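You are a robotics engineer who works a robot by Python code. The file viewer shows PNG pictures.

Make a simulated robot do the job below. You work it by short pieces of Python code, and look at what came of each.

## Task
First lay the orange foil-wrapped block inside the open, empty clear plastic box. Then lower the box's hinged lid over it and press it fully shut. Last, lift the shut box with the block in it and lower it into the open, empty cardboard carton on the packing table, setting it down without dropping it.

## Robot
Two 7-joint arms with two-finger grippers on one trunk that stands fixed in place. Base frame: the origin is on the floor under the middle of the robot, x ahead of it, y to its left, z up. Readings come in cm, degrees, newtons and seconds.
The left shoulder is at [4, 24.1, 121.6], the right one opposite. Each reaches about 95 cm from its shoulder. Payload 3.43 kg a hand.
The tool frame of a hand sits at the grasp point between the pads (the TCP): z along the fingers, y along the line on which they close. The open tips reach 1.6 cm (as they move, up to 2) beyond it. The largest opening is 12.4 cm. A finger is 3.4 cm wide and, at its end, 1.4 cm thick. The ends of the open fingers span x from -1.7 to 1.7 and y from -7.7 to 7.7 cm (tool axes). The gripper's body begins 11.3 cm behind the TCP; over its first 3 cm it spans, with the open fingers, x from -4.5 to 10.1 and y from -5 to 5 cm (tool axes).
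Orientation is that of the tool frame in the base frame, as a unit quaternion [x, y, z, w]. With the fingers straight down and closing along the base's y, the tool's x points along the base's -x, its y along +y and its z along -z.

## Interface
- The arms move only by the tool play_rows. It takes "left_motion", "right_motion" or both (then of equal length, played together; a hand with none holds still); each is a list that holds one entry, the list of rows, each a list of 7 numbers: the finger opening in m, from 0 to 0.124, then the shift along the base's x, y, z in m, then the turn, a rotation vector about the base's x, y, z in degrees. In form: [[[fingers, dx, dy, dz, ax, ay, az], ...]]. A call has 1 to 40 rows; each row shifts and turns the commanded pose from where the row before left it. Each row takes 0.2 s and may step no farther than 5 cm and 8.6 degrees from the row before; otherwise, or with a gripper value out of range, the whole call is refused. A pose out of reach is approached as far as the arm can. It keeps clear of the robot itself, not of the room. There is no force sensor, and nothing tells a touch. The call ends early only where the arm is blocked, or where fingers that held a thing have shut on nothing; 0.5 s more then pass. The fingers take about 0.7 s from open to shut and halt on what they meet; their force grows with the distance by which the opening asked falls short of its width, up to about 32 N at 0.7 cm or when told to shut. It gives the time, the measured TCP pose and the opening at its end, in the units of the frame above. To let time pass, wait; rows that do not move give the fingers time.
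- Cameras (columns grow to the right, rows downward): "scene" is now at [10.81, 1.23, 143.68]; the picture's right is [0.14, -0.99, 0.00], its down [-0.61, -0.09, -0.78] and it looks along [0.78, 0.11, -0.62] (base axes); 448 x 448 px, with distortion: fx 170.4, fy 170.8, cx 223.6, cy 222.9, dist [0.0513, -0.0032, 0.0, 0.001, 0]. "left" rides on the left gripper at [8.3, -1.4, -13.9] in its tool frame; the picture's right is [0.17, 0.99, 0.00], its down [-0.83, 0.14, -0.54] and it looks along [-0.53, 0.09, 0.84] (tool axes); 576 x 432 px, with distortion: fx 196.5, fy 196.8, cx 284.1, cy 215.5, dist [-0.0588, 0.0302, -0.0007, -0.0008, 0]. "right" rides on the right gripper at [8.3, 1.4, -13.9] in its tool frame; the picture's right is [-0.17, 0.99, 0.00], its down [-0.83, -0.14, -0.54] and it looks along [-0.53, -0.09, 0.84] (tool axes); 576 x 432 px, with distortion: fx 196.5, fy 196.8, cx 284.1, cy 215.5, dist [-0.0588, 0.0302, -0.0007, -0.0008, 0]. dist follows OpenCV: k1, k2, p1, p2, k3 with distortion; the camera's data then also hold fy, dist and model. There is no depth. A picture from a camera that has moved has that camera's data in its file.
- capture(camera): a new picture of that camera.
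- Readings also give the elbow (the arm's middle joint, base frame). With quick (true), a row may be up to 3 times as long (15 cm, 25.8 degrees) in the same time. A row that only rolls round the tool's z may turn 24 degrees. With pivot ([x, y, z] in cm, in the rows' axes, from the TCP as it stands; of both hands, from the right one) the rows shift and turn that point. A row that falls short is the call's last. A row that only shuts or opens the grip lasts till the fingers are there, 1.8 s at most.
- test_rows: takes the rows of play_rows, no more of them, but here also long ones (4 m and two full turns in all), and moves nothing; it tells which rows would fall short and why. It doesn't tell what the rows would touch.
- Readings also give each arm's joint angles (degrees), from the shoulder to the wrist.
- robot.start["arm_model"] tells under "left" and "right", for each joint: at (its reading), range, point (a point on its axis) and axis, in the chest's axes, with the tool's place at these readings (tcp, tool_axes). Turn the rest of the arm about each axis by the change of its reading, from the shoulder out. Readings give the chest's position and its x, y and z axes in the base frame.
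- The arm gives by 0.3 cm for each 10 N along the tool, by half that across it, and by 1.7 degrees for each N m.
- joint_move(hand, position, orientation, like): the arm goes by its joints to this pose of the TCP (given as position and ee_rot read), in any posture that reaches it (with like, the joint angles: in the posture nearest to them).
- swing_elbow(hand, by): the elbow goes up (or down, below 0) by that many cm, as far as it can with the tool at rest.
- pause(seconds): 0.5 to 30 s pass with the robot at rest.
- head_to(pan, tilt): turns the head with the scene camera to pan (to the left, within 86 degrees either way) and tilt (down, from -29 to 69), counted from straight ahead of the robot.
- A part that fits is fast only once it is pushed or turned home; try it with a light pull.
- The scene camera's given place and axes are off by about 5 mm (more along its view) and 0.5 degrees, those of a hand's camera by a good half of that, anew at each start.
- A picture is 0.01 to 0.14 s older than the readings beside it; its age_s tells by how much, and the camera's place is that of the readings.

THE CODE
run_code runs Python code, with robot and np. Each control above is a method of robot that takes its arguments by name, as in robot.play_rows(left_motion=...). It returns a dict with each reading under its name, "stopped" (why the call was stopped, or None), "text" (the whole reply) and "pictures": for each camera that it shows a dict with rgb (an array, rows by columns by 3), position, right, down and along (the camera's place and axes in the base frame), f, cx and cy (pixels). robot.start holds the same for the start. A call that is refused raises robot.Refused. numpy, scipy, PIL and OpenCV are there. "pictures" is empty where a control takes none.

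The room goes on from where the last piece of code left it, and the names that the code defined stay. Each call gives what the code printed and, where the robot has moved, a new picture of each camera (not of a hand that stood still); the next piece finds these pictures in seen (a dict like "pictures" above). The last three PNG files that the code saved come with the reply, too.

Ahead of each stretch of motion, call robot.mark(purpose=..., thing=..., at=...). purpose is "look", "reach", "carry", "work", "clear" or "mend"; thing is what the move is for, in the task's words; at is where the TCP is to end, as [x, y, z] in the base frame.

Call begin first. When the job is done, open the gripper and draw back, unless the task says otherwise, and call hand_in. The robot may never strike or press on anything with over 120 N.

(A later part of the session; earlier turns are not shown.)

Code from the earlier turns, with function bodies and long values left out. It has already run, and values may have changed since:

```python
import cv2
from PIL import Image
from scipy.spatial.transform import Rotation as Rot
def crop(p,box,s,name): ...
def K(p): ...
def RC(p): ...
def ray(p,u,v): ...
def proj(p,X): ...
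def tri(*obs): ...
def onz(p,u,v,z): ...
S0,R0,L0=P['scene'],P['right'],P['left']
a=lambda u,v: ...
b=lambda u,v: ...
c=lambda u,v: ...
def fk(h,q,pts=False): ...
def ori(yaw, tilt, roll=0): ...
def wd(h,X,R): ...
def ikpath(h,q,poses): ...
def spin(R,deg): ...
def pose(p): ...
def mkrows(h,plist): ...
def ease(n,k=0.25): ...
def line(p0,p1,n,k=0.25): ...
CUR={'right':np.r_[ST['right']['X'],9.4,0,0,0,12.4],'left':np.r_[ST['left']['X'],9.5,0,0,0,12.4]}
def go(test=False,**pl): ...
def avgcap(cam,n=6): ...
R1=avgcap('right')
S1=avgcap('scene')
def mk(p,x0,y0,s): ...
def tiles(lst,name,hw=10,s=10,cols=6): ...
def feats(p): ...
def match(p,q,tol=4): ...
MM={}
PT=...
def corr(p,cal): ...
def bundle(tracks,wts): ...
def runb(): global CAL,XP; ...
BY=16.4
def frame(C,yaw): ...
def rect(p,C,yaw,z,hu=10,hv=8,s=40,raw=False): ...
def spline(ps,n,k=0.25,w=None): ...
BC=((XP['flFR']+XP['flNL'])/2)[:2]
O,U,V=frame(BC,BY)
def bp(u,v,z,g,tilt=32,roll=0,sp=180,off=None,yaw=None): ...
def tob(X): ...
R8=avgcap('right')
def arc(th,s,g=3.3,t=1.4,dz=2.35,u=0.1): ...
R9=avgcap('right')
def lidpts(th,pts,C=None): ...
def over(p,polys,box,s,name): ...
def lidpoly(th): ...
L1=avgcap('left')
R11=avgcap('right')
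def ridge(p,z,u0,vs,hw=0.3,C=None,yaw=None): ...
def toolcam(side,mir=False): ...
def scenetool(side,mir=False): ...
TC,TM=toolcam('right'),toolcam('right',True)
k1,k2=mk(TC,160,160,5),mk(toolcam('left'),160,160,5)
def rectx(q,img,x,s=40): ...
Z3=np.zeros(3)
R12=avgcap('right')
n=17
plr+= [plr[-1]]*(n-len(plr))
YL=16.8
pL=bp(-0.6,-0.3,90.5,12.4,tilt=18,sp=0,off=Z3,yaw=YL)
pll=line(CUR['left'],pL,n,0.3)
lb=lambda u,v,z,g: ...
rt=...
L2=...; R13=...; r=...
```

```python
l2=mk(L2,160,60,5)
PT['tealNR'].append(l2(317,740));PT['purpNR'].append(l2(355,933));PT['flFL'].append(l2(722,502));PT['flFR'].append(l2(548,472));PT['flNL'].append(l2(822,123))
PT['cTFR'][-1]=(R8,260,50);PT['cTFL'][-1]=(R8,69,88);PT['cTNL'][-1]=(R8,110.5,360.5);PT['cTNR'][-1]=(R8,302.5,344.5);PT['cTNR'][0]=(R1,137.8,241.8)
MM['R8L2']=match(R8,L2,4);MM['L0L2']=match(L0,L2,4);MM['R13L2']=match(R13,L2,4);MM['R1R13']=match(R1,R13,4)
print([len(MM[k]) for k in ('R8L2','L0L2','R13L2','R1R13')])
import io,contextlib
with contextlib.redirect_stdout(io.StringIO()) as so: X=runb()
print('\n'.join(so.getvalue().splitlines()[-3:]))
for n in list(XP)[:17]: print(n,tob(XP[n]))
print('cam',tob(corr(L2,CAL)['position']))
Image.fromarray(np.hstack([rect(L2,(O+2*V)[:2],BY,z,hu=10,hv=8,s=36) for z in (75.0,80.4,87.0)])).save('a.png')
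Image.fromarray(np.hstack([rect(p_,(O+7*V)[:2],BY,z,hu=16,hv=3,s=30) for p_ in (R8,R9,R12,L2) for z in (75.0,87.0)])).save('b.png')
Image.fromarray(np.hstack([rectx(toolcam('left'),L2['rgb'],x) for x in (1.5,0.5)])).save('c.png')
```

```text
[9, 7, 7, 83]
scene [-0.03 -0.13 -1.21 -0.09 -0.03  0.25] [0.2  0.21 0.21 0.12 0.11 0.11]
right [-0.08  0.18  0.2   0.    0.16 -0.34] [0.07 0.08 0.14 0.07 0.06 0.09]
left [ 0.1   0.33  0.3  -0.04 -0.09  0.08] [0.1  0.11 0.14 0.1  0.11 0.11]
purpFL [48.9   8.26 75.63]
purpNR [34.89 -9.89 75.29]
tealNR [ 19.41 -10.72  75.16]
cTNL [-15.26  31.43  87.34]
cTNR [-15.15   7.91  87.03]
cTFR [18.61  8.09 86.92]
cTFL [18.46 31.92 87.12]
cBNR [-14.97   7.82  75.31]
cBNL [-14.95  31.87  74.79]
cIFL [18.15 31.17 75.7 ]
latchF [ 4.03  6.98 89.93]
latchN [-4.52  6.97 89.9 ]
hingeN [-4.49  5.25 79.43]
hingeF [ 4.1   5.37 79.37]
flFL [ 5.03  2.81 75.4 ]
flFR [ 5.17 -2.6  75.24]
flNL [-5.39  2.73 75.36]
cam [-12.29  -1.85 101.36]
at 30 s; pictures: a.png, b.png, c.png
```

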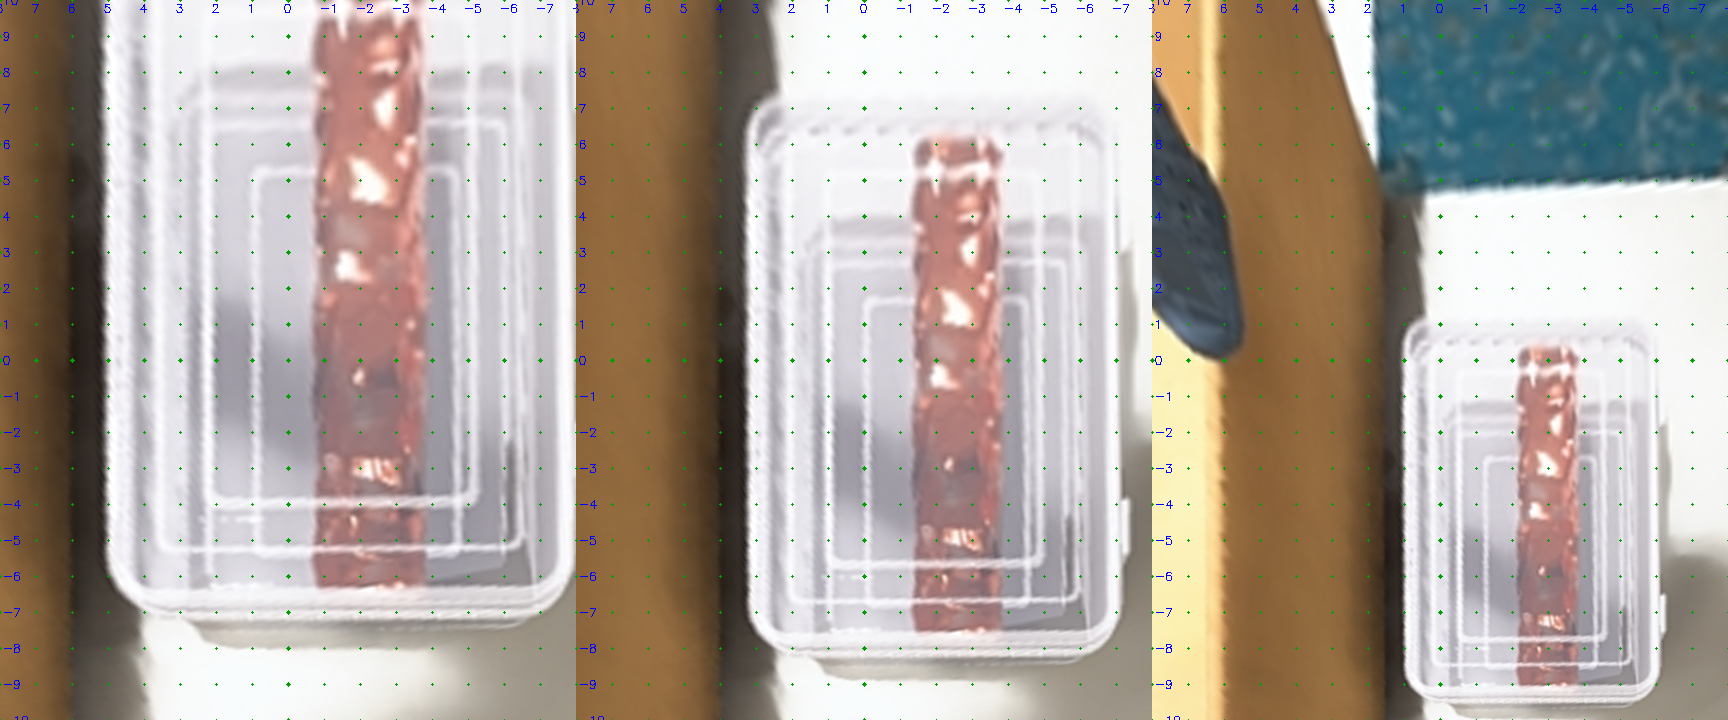

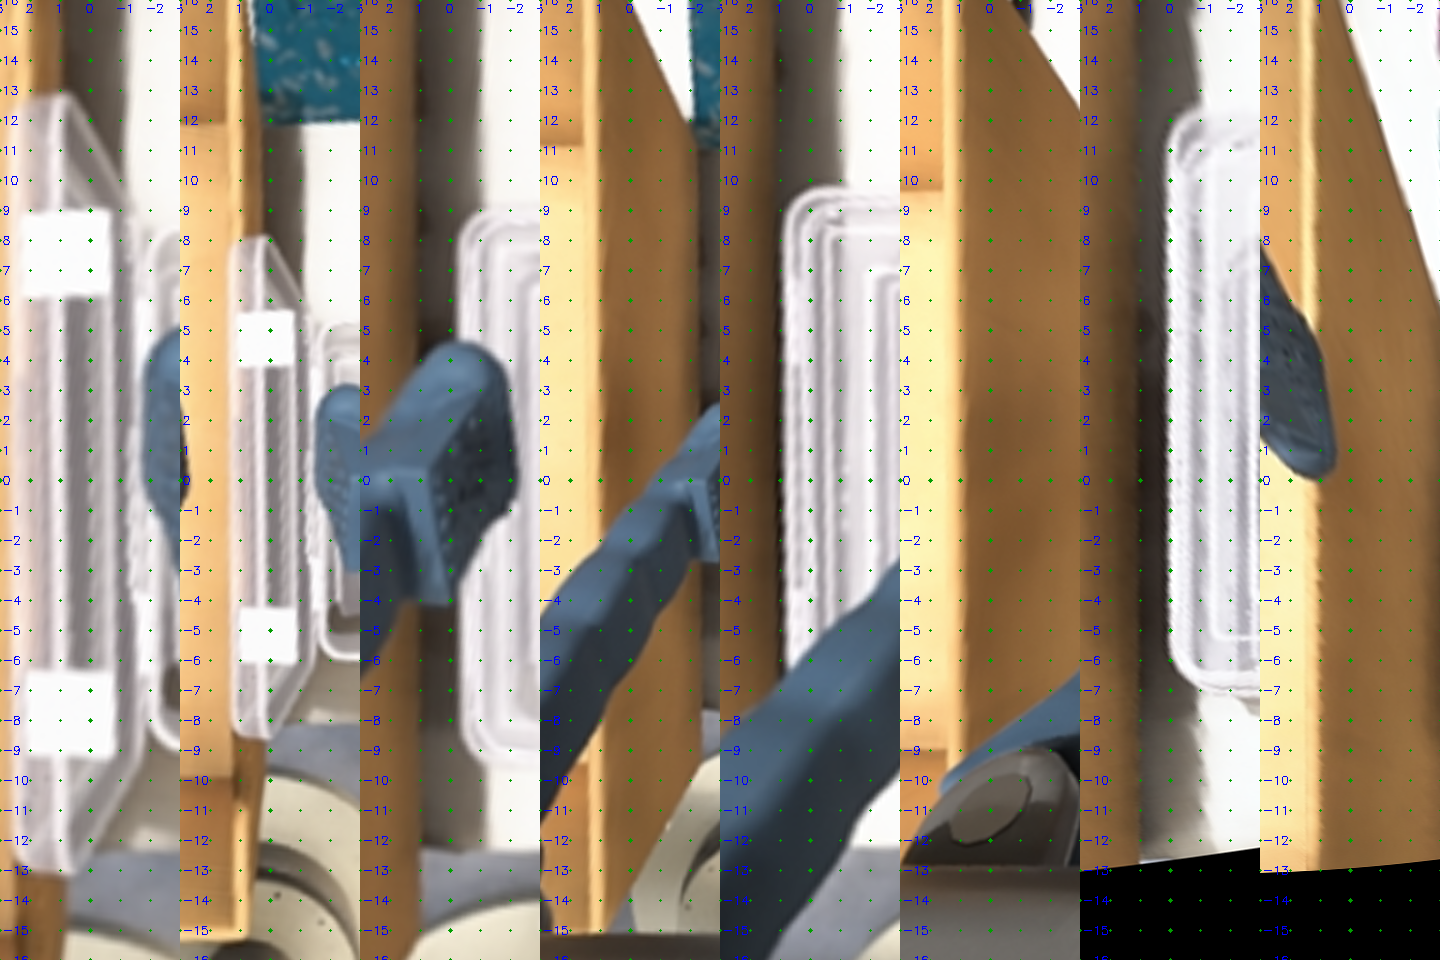

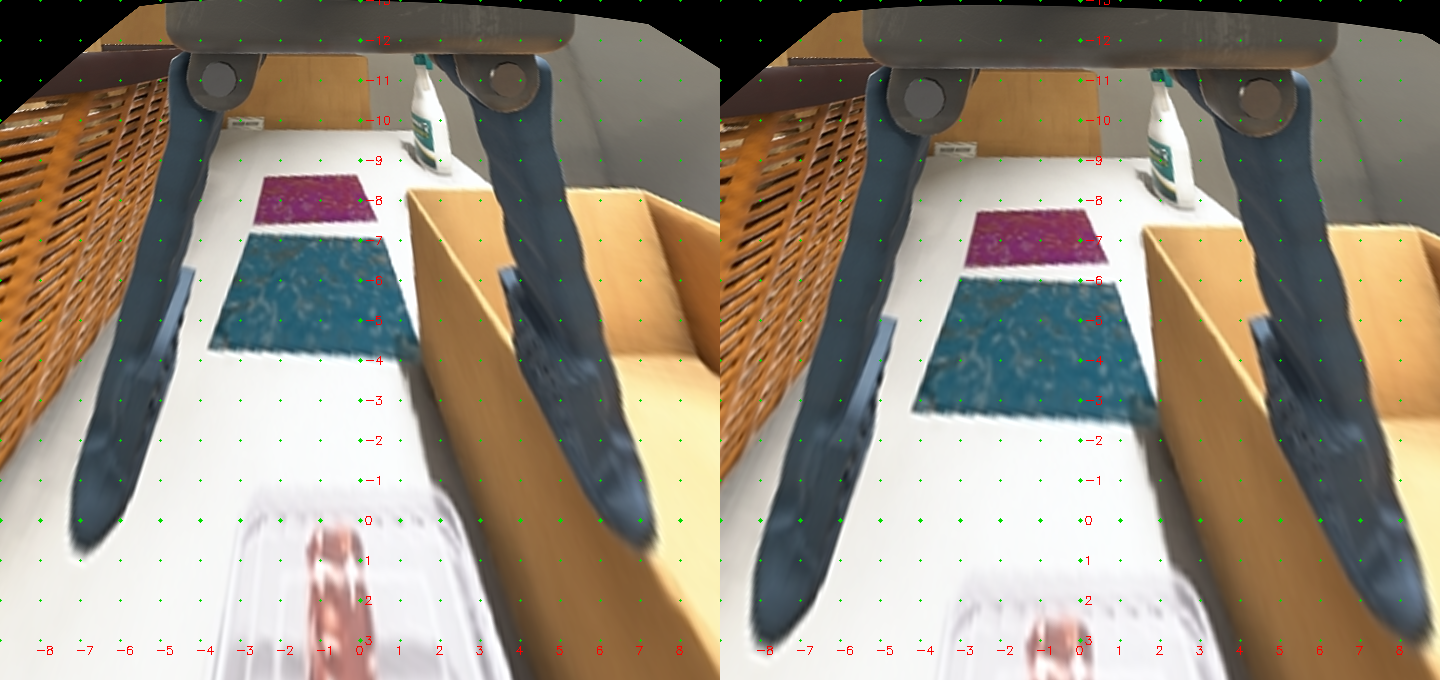

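```python
offL=np.array([0.05,-0.28,0.03])
lb=lambda u,v,z,g:bp(u,v,z,g,tilt=18,sp=0,off=offL,yaw=17.0)
r=go(left=[lb(-0.4,-0.35,89.8,12.4),lb(-0.1,-0.15,88.2,12.4),lb(0.1,-0.1,86.2,12.4),lb(0.25,-0.1,84.2,12.4),lb(0.3,-0.08,82.5,12.4),lb(0.3,-0.05,81.5,12.4)])
print(tob(r['left_position']))
L3=avgcap('left');L3['cam']='left'
crop(L3,(160,80,420,280),5,'a.png')
Image.fromarray(np.hstack([rect(L3,(O)[:2],BY,z,hu=10,hv=10,s=36) for z in (80.4,87.0)])).save('b.png')
```

```text
left 6 rows, max step 2.01 0.2
left pos [73.31, 7.9, 81.49] err [ 0.11 -0.11  0.02] rot err [0.1 0.1 0. ] open 12.39 q [75.3, 5.5, -91.2, 45.0, -138.3, 81.8, -141.1] elbow [39.39, 24.49, 112.28]
t 31.4 stopped None
[ 0.41  0.09 81.49]
at 31 s; pictures: scene, left, a.png, b.png
```

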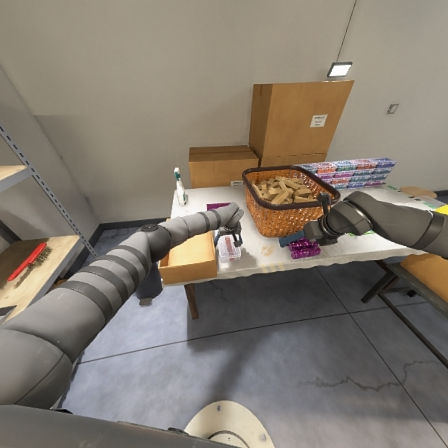

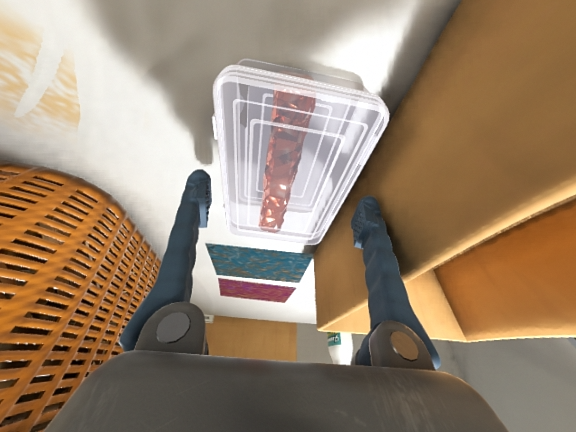

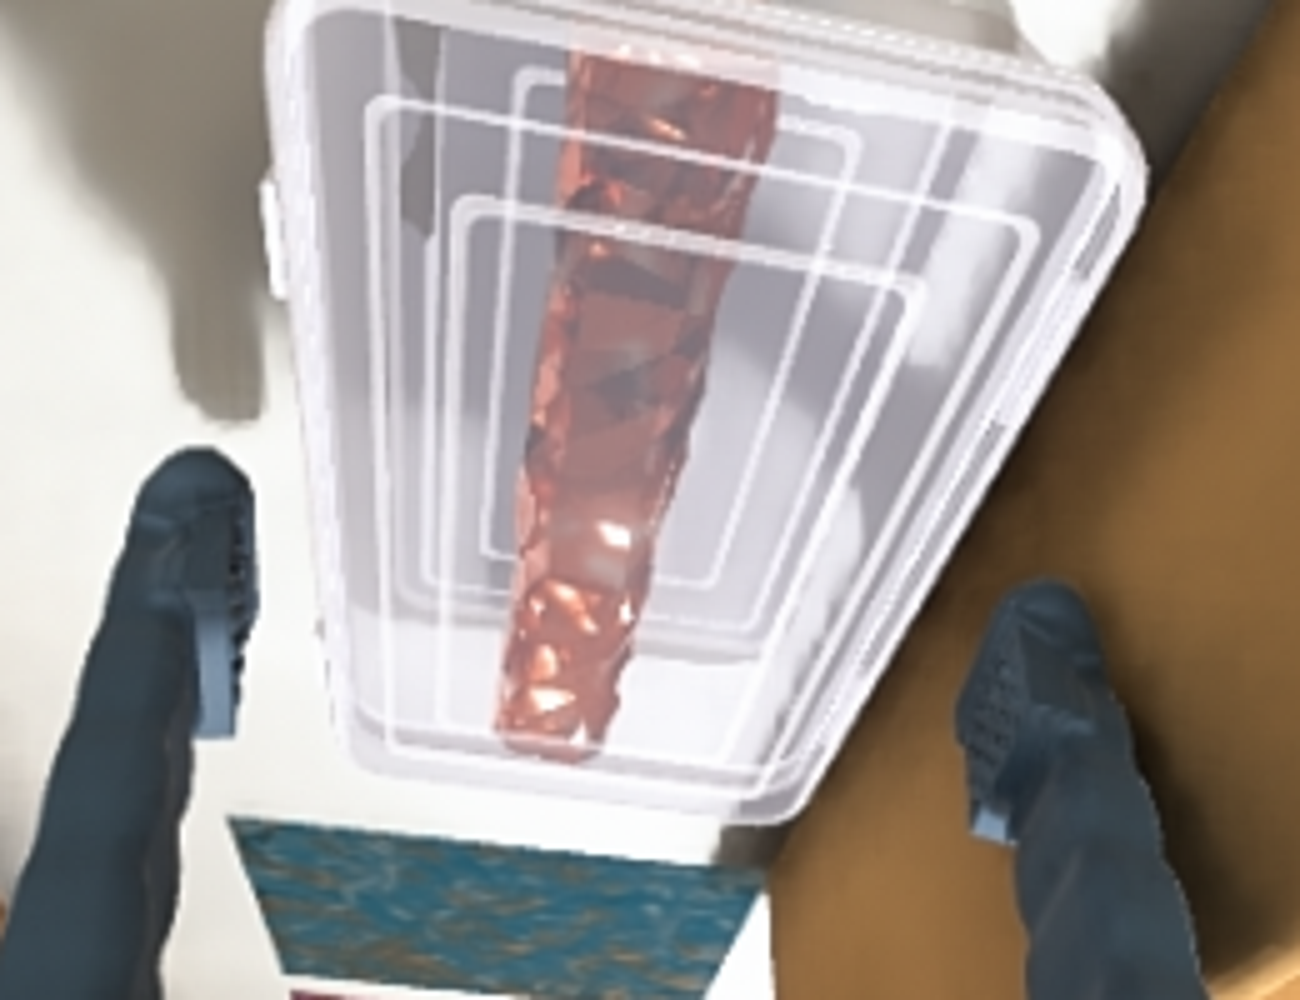

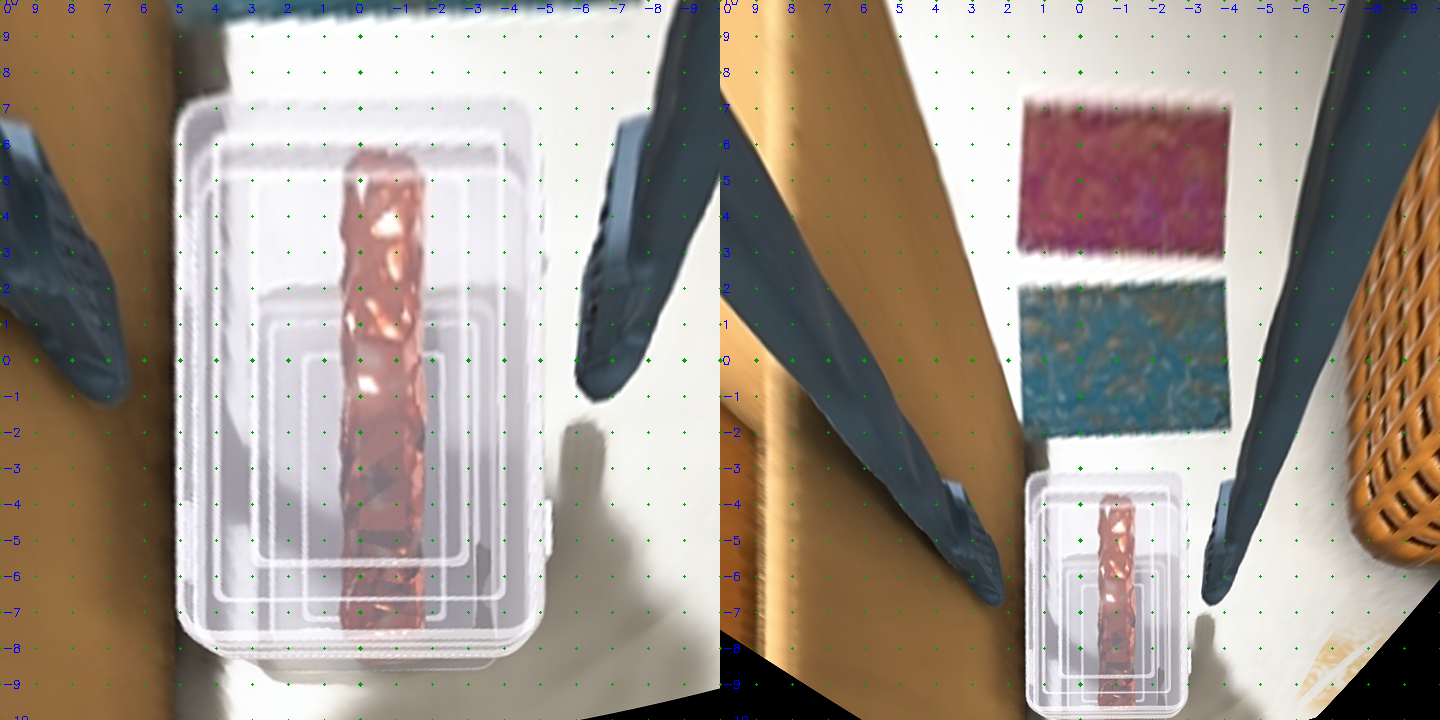

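```python
r=go(left=[lb(0.3,-0.15,80.8,12.4),lb(0.3,-0.18,79.8,12.4),lb(0.3,-0.18,78.8,12.4),lb(0.3,-0.18,78.0,12.4),lb(0.3,-0.18,77.6,12.4)])
print(tob(r['left_position']))
if r['stopped'] is None and abs(r['left_position'][2]-77.6)<0.2:
    r=go(left=[lb(0.3,-0.18,77.6,10.0)])
    print(tob(r['left_position']))
L4=avgcap('left');L4['cam']='left'
crop(L4,(150,70,450,320),4,'a.png')
Image.fromarray(np.hstack([rect(L4,(O)[:2],BY,z,hu=10,hv=10,s=36) for z in (80.4,75.3)])).save('b.png')
```

```text
left 5 rows, max step 1.0 0.0
left pos [73.31, 7.83, 77.66] err [ 0.07 -0.06  0.09] rot err [-0.   0.1 -0.1] open 12.39 q [72.0, 2.6, -91.1, 38.6, -137.8, 77.1, -141.6] elbow [39.1, 22.74, 110.56]
t 32.8 stopped None
[ 0.39  0.03 77.66]
left 1 rows, max step 0.0 0.0
left pos [73.31, 7.83, 77.66] err [ 0.07 -0.06  0.09] rot err [ 0.1  0.1 -0.1] open 11.52 q [72.1, 2.6, -91.1, 38.6, -137.8, 77.1, -141.6] elbow [39.1, 22.74, 110.56]
t 33.5 stopped None
[ 0.39  0.03 77.66]
at 34 s; pictures: scene, left, a.png, b.png
```

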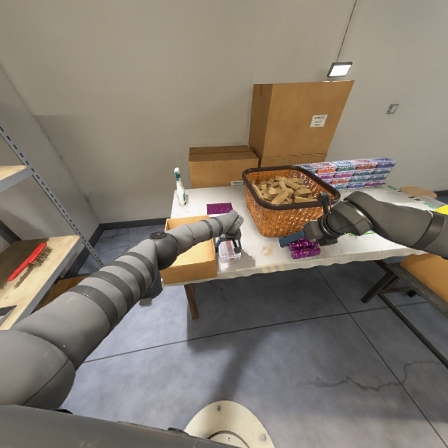

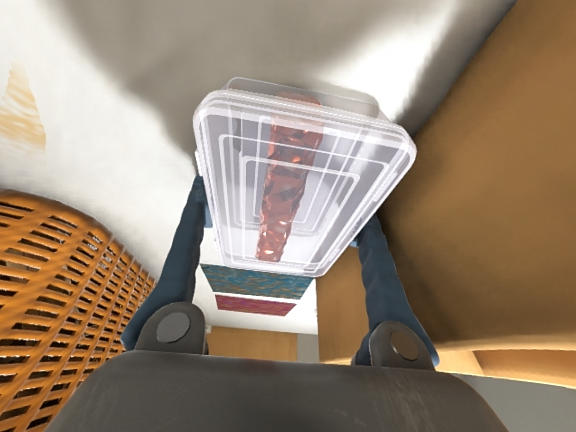

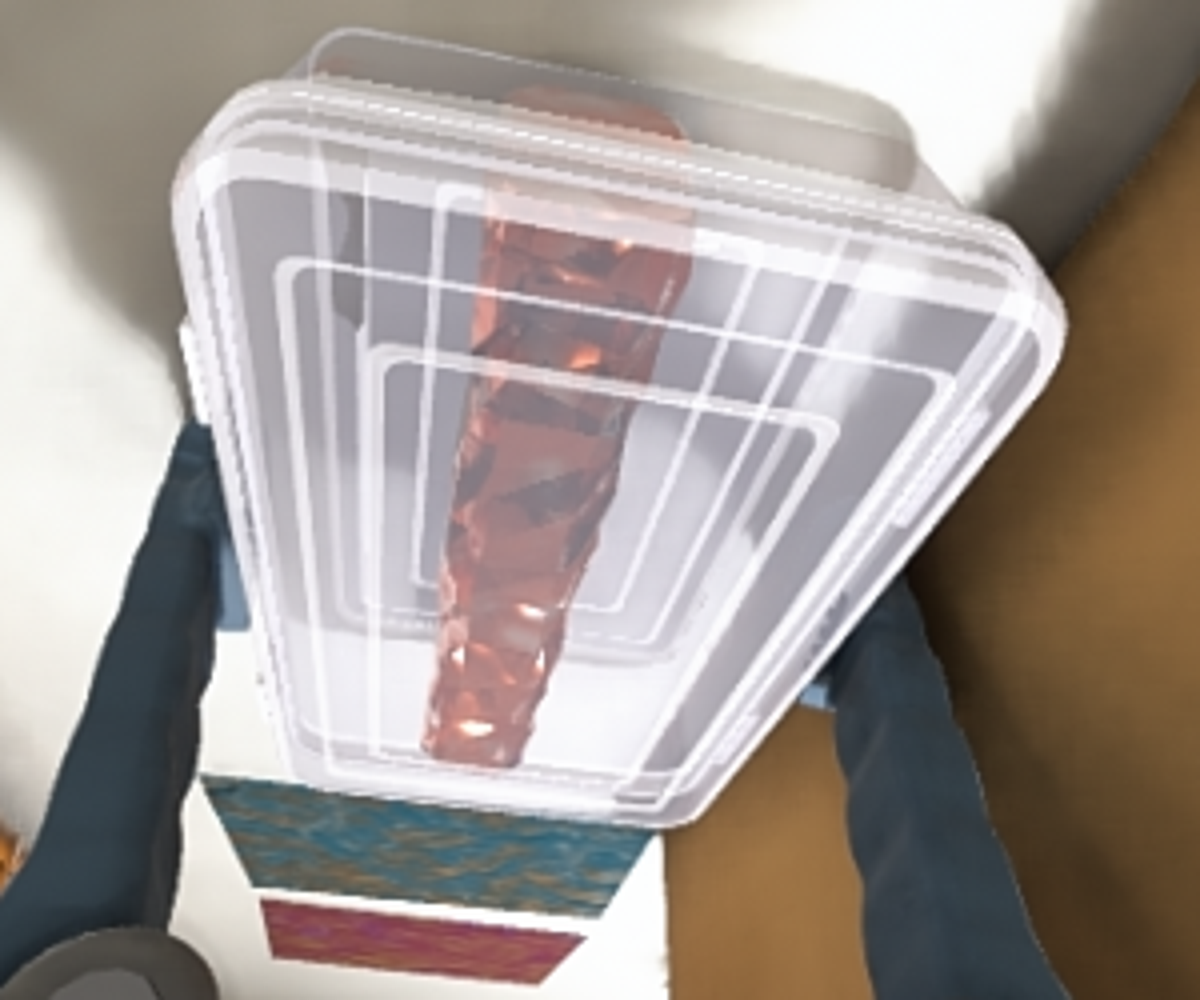

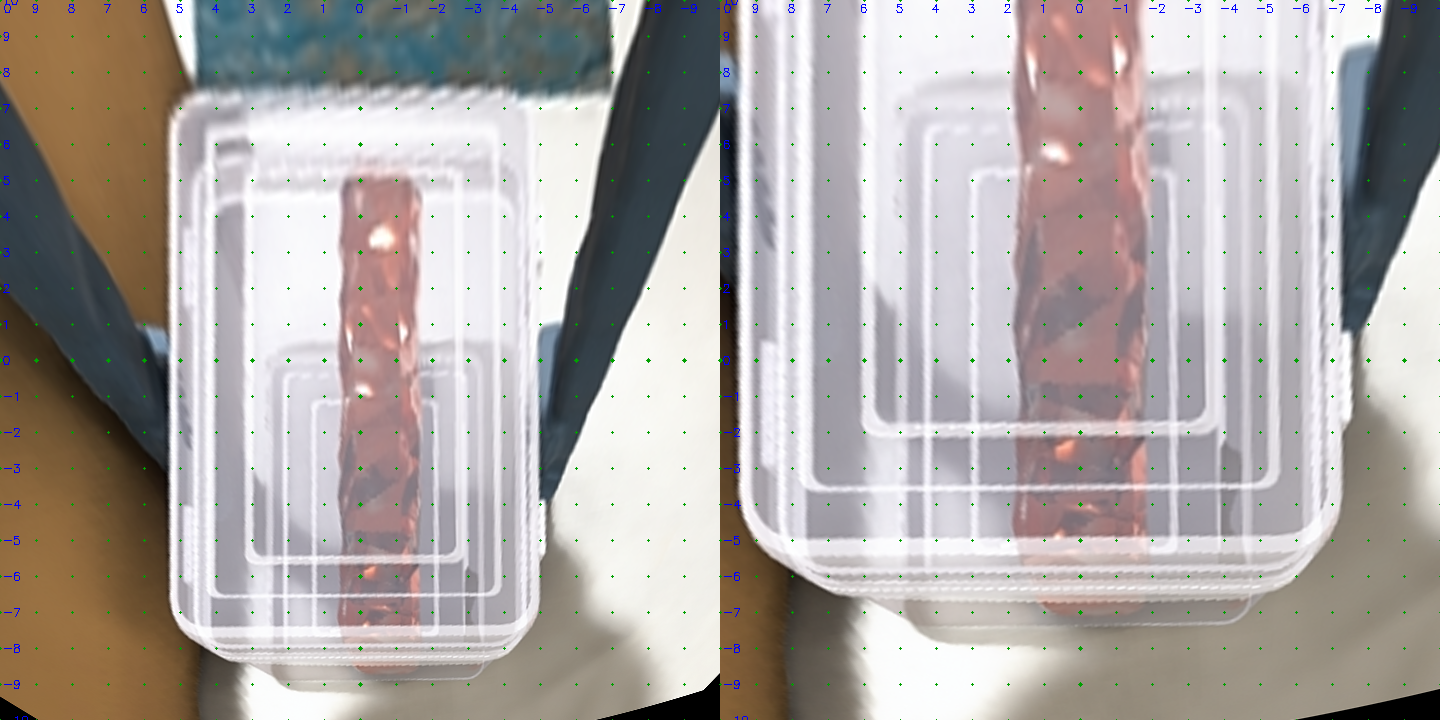

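```python
robot.mark(purpose="carry",thing="shut clear plastic box with the block",at=[float(x) for x in lb(4,19.9,78.1,10)[:3]])
r=go(left=[lb(0.3,-0.22,78.1,10),lb(0.3,-0.35,79.2,10),lb(0.3,-0.5,80.4,10)])
L5=avgcap('left',3);L5['cam']='left'
def shift(p,q,boxes=((265,112,325,175),(255,225,295,268))):
    out=[]
    for x0,y0,x1,y1 in boxes:
        ch=lambda p:(np.asarray(p['rgb'],np.float32)[...,0]-np.asarray(p['rgb'],np.float32)[...,2])
        m=cv2.matchTemplate(ch(q)[y0-15:y1+15,x0-15:x1+15],ch(p)[y0:y1,x0:x1],cv2.TM_CCOEFF_NORMED)
        _,sc,_,loc=cv2.minMaxLoc(m);out.append((loc[0]-15,loc[1]-15,round(sc,2)))
    return out
sh=shift(L4,L5);print(sh)
if r['stopped'] is None and r['left_opening']>11.2 and max(max(abs(s_[0]),abs(s_[1])) for s_ in sh)<=3:
    pl=spline([CUR['left'],lb(0.3,-0.6,87,10),lb(0.6,0.8,92,10),lb(2,9,93.3,10),lb(3.7,18,92.3,10),lb(4,19.9,88,10),lb(4,19.9,81,10)],20,0.2)
    print([tob(x[:3]).round(1).tolist() for x in pl])
    r=go(left=pl);print(tob(r['left_position']))
    L6=avgcap('left');L6['cam']='left';print(shift(L4,L6))
    S5=avgcap('scene');crop(S5,(140,180,280,300),7,'a.png')
```

```text
left 3 rows, max step 1.21 0.0
left pos [73.43, 7.69, 80.42] err [0.1  0.11 0.05] rot err [-0.   0.1 -0.1] open 11.52 q [74.7, 4.1, -91.8, 42.5, -137.4, 80.1, -141.2] elbow [39.2, 23.42, 111.62]
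t 34.5 stopped None
[(0, 0, 0.98), (0, 0, 0.99)]
[[0.3, -0.2, 80.7], [0.3, -0.3, 81.7], [0.3, -0.3, 83.3], [0.3, -0.3, 85.5], [0.4, -0.2, 88.2], [0.5, 0.5, 91.0], [0.7, 1.6, 92.2], [1.1, 3.9, 92.8], [1.6, 6.9, 93.2], [2.1, 9.6, 93.3], [2.6, 12.4, 93.2], [3.2, 15.2, 92.9], [3.6, 17.5, 92.5], [3.9, 19.1, 91.5], [4.0, 20.1, 88.7], [4.0, 20.2, 86.2], [4.0, 20.2, 84.0], [4.0, 20.2, 82.3], [4.0, 20.2, 81.3], [4.0, 20.2, 81.0]]
left 20 rows, max step 2.99 0.0
left pos [71.23, 28.25, 80.98] err [0.11 0.05 0.01] rot err [ 0.1  0.1 -0.1] open 11.52 q [73.3, 32.2, -88.7, 64.3, -136.7, 78.3, -147.3] elbow [35.19, 40.9, 112.27]
t 39.0 stopped None
[ 4.16 20.2  80.98]
[(-1, 0, 0.69), (-1, 0, 0.72)]
at 39 s; pictures: scene, left, a.png
```

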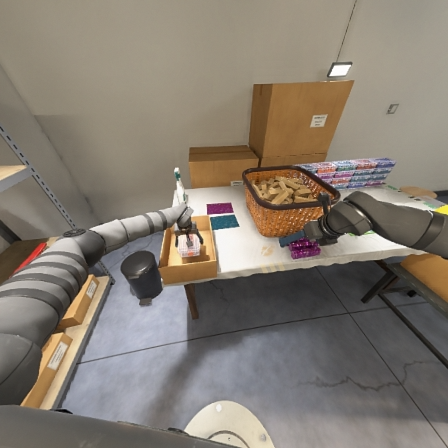

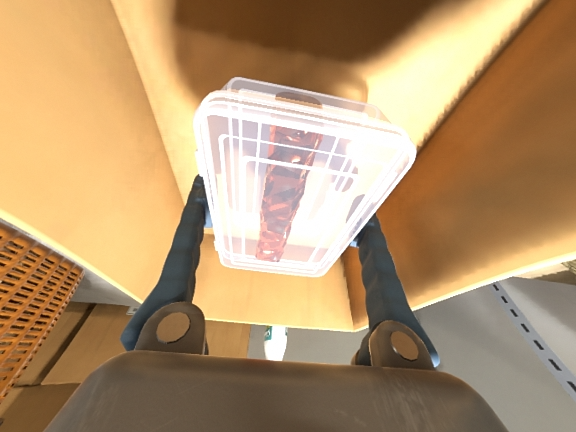

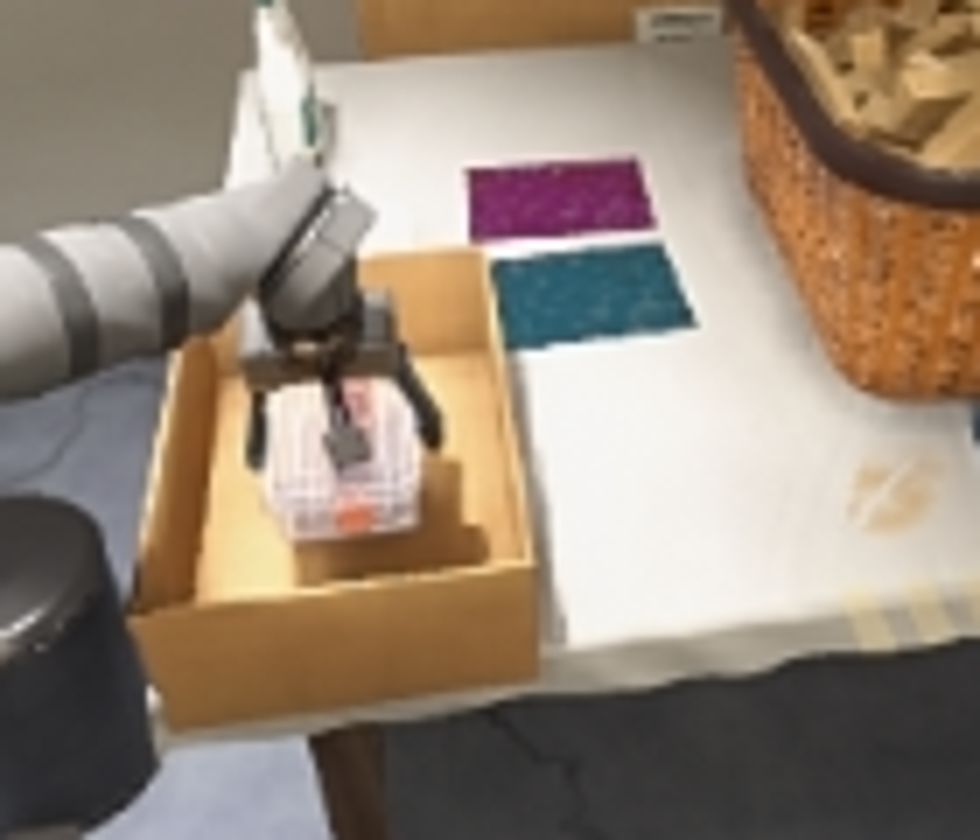

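```python
r=go(left=[lb(4,19.9,z,10) for z in (80.4,79.6,78.9,78.45,78.15,77.9)]);print(tob(r['left_position']))
L7=avgcap('left');L7['cam']='left';print(shift(L6,L7))
crop(L7,(150,50,450,320),4,'a.png')
```

```text
left 6 rows, max step 0.8 0.0
left pos [71.37, 28.11, 78.13] err [ 0.25 -0.09  0.26] rot err [ 0.1  0.1 -0.1] open 11.52 q [70.9, 30.5, -88.7, 60.9, -136.6, 75.0, -146.9] elbow [35.39, 39.95, 110.91]
t 40.4 stopped None
[ 4.25 20.03 78.13]
[(0, 0, 0.87), (0, 0, 0.93)]
at 40 s; pictures: scene, left, a.png
```

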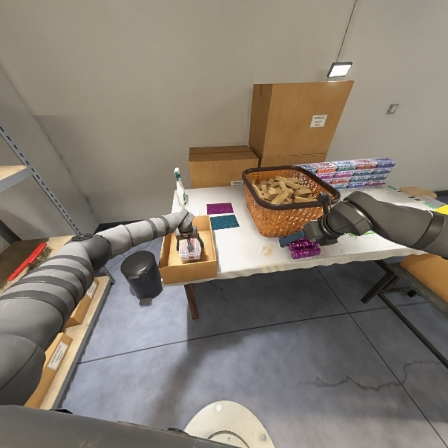

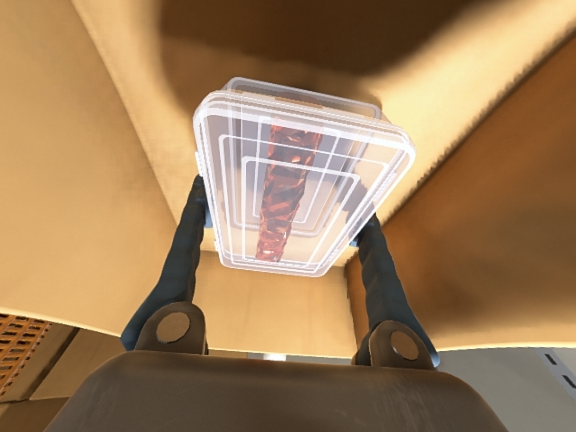

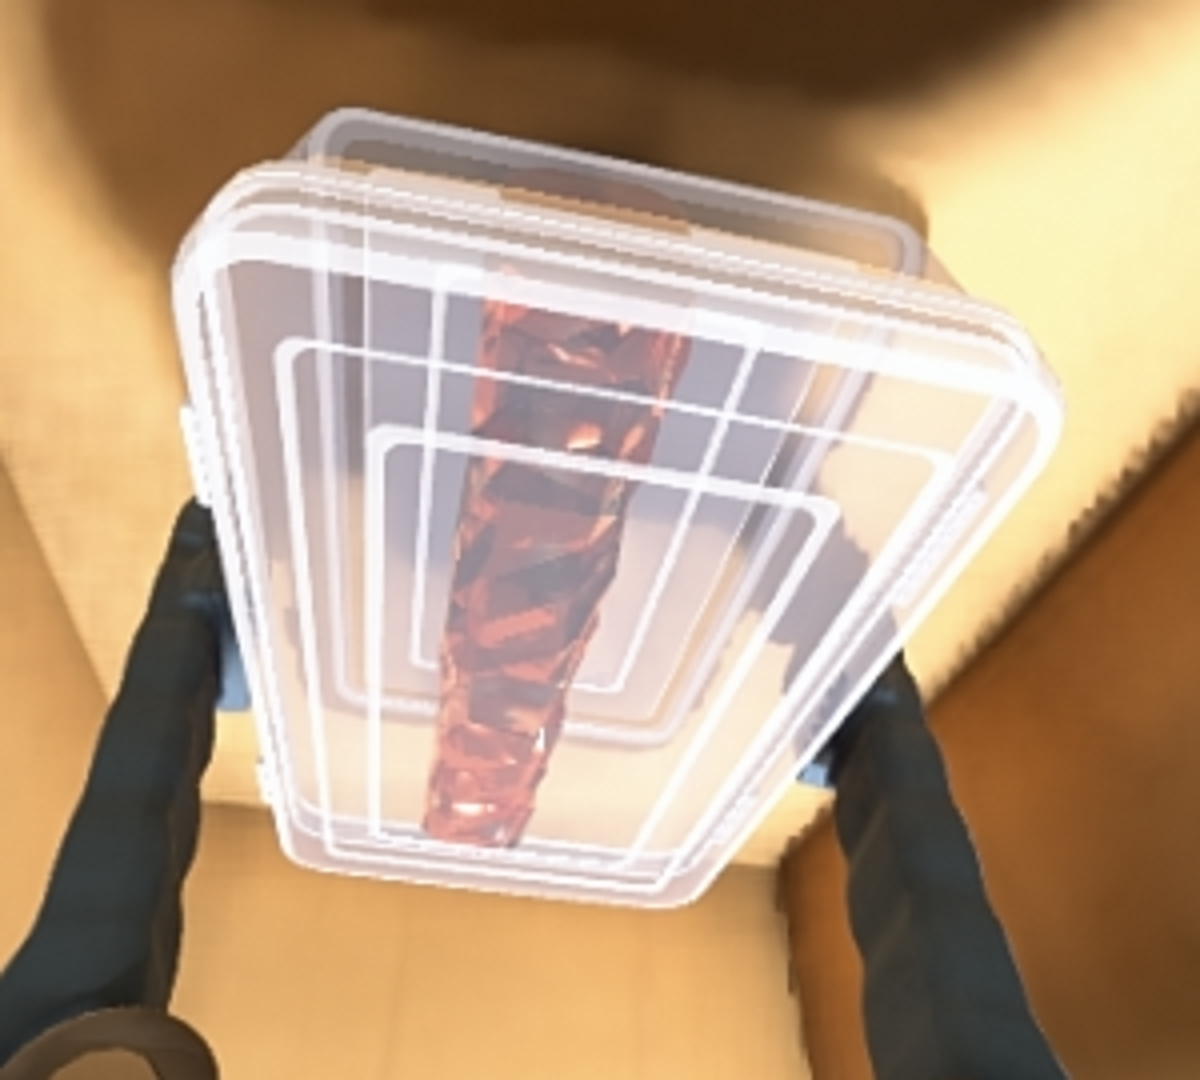

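```python
robot.mark(purpose="clear",thing="shut clear plastic box",at=[float(x) for x in lb(-6,22,104,12.4)[:3]])
r=go(left=[lb(4,19.9,77.9,12.4)]+[lb(4,19.82,z,12.4) for z in (78.4,79.2,80.4,82.0,83.5)]);print(tob(r['left_position']))
L8=avgcap('left');L8['cam']='left'
crop(L8,(190,30,410,250),5,'a.png')
Image.fromarray(np.hstack([rect(L3,O[:2],BY,80.4,hu=10,hv=8,s=45),rect(L8,(O+3.85*U+20*V)[:2],BY,80.87,hu=10,hv=8,s=45)])).save('b.png')
```

```text
left 6 rows, max step 1.6 0.0
left pos [71.17, 28.24, 83.55] err [0.03 0.12 0.08] rot err [ 0.1 -0.   0.1] open 12.41 q [76.0, 33.3, -89.8, 66.8, -135.9, 80.3, -147.2] elbow [35.45, 41.78, 113.96]
t 42.3 stopped None
[ 4.1  20.21 83.55]
at 42 s; pictures: scene, left, a.png, b.png
```

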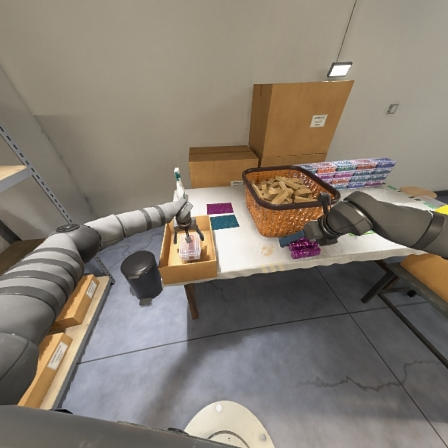

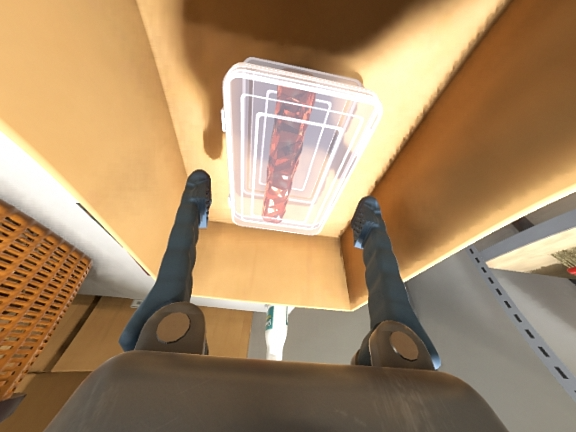

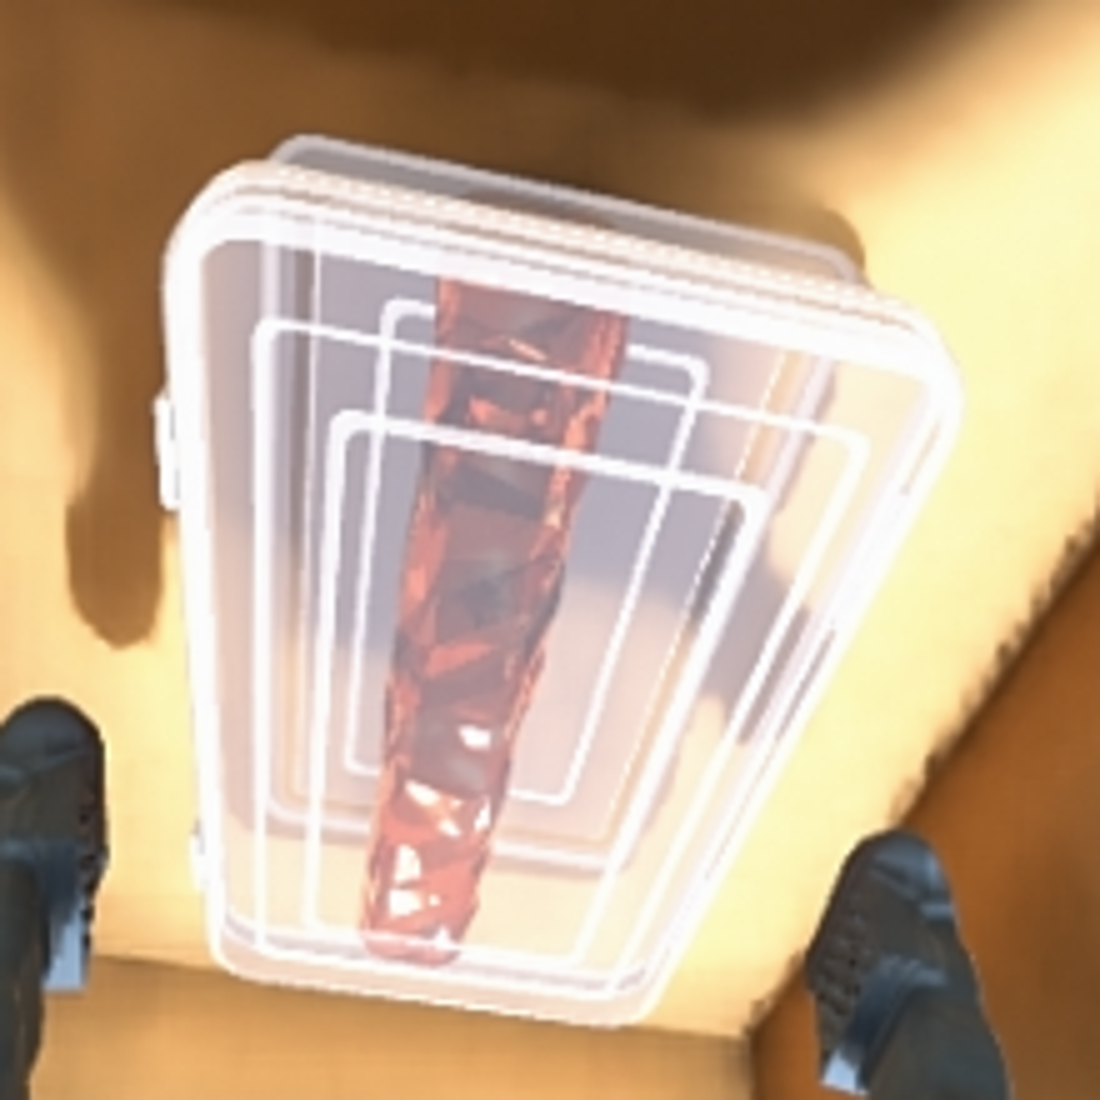

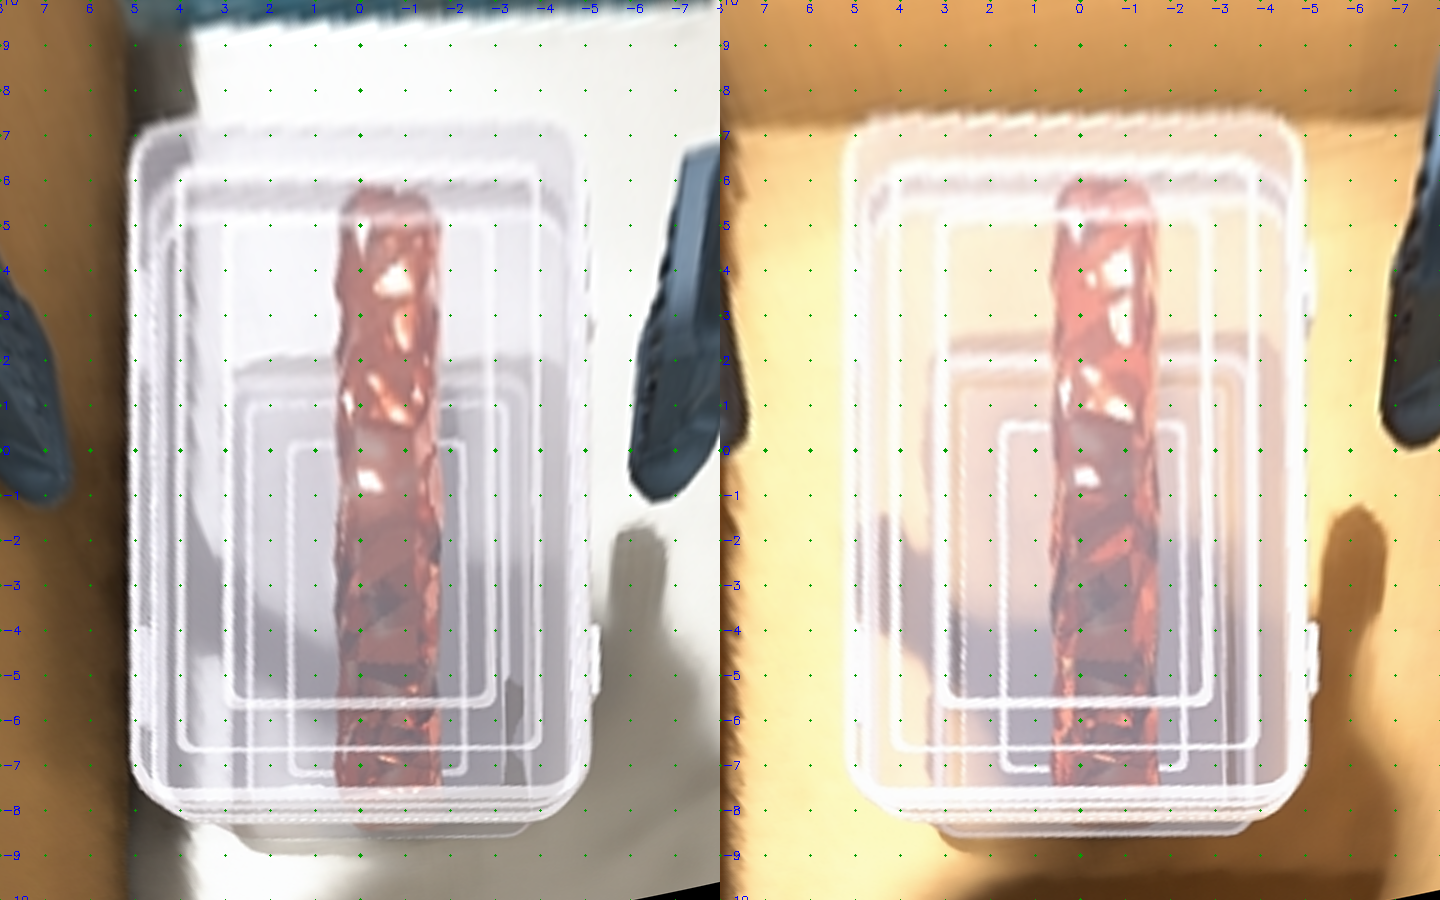

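```python
pl=spline([CUR['left'],lb(2,20,93,12.4),lb(-6,22,104,12.4)],8,0.25)
r=go(left=pl)
S6=avgcap('scene')
im=lambda p:np.array(Image.fromarray(np.asarray(p['rgb']).astype(np.uint8)).crop((145,155,335,300)).resize((760,580),Image.BICUBIC))
Image.fromarray(np.hstack([im(S1),im(S6)])).save('a.png')
```

```text
left 8 rows, max step 4.01 0.0
left pos [61.28, 27.27, 104.14] err [ 0.35 -0.12  0.17] rot err [ 0.1 -0.   0.1] open 12.41 q [97.3, 47.4, -90.8, 98.8, -134.6, 105.5, -144.9] elbow [31.29, 49.26, 125.07]
t 44.3 stopped None
at 44 s; pictures: scene, left, a.png
```

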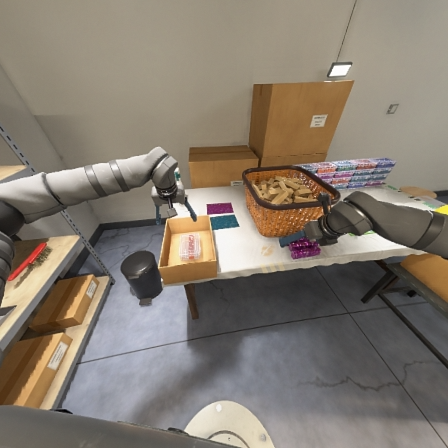

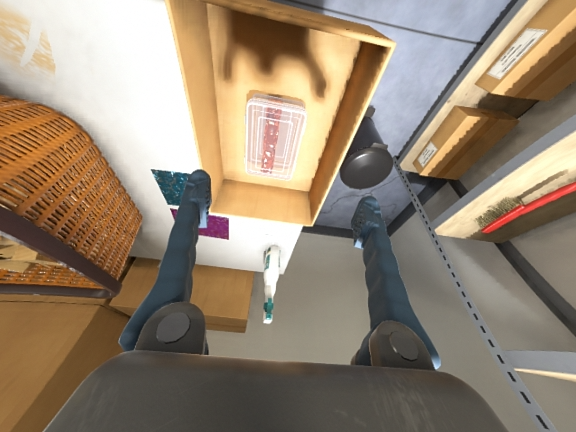

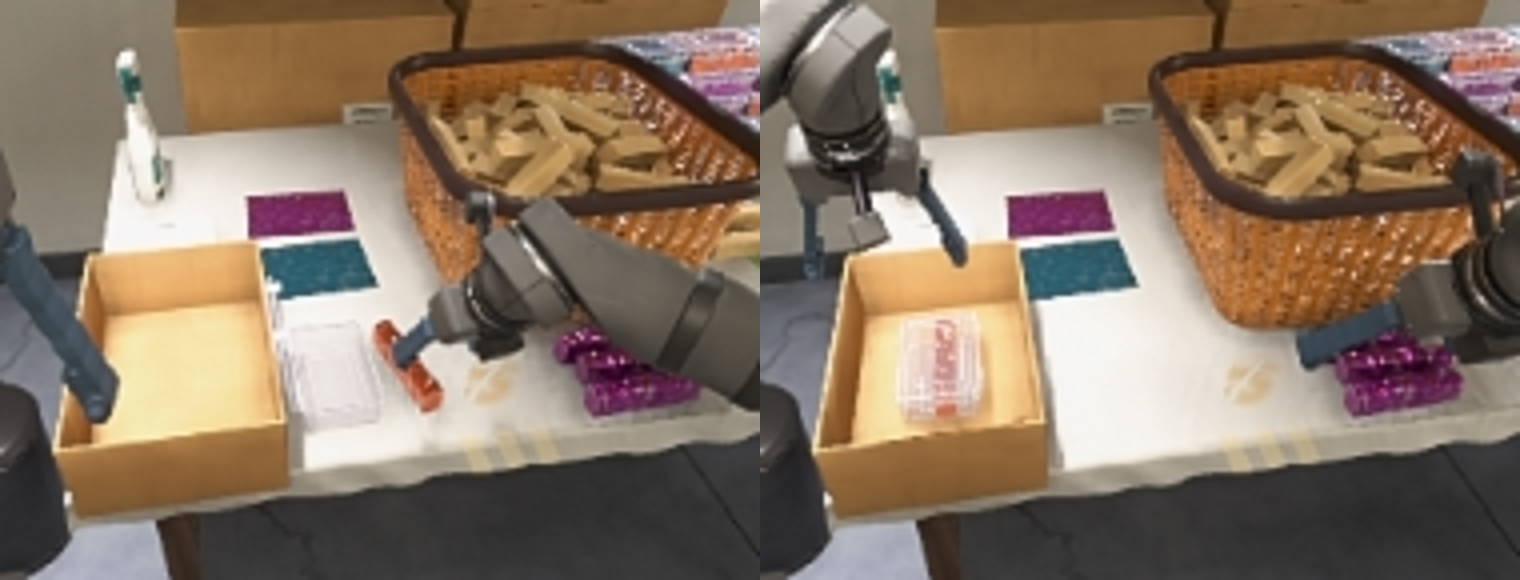

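Request:
hand_in()

```text
Handed in.
```

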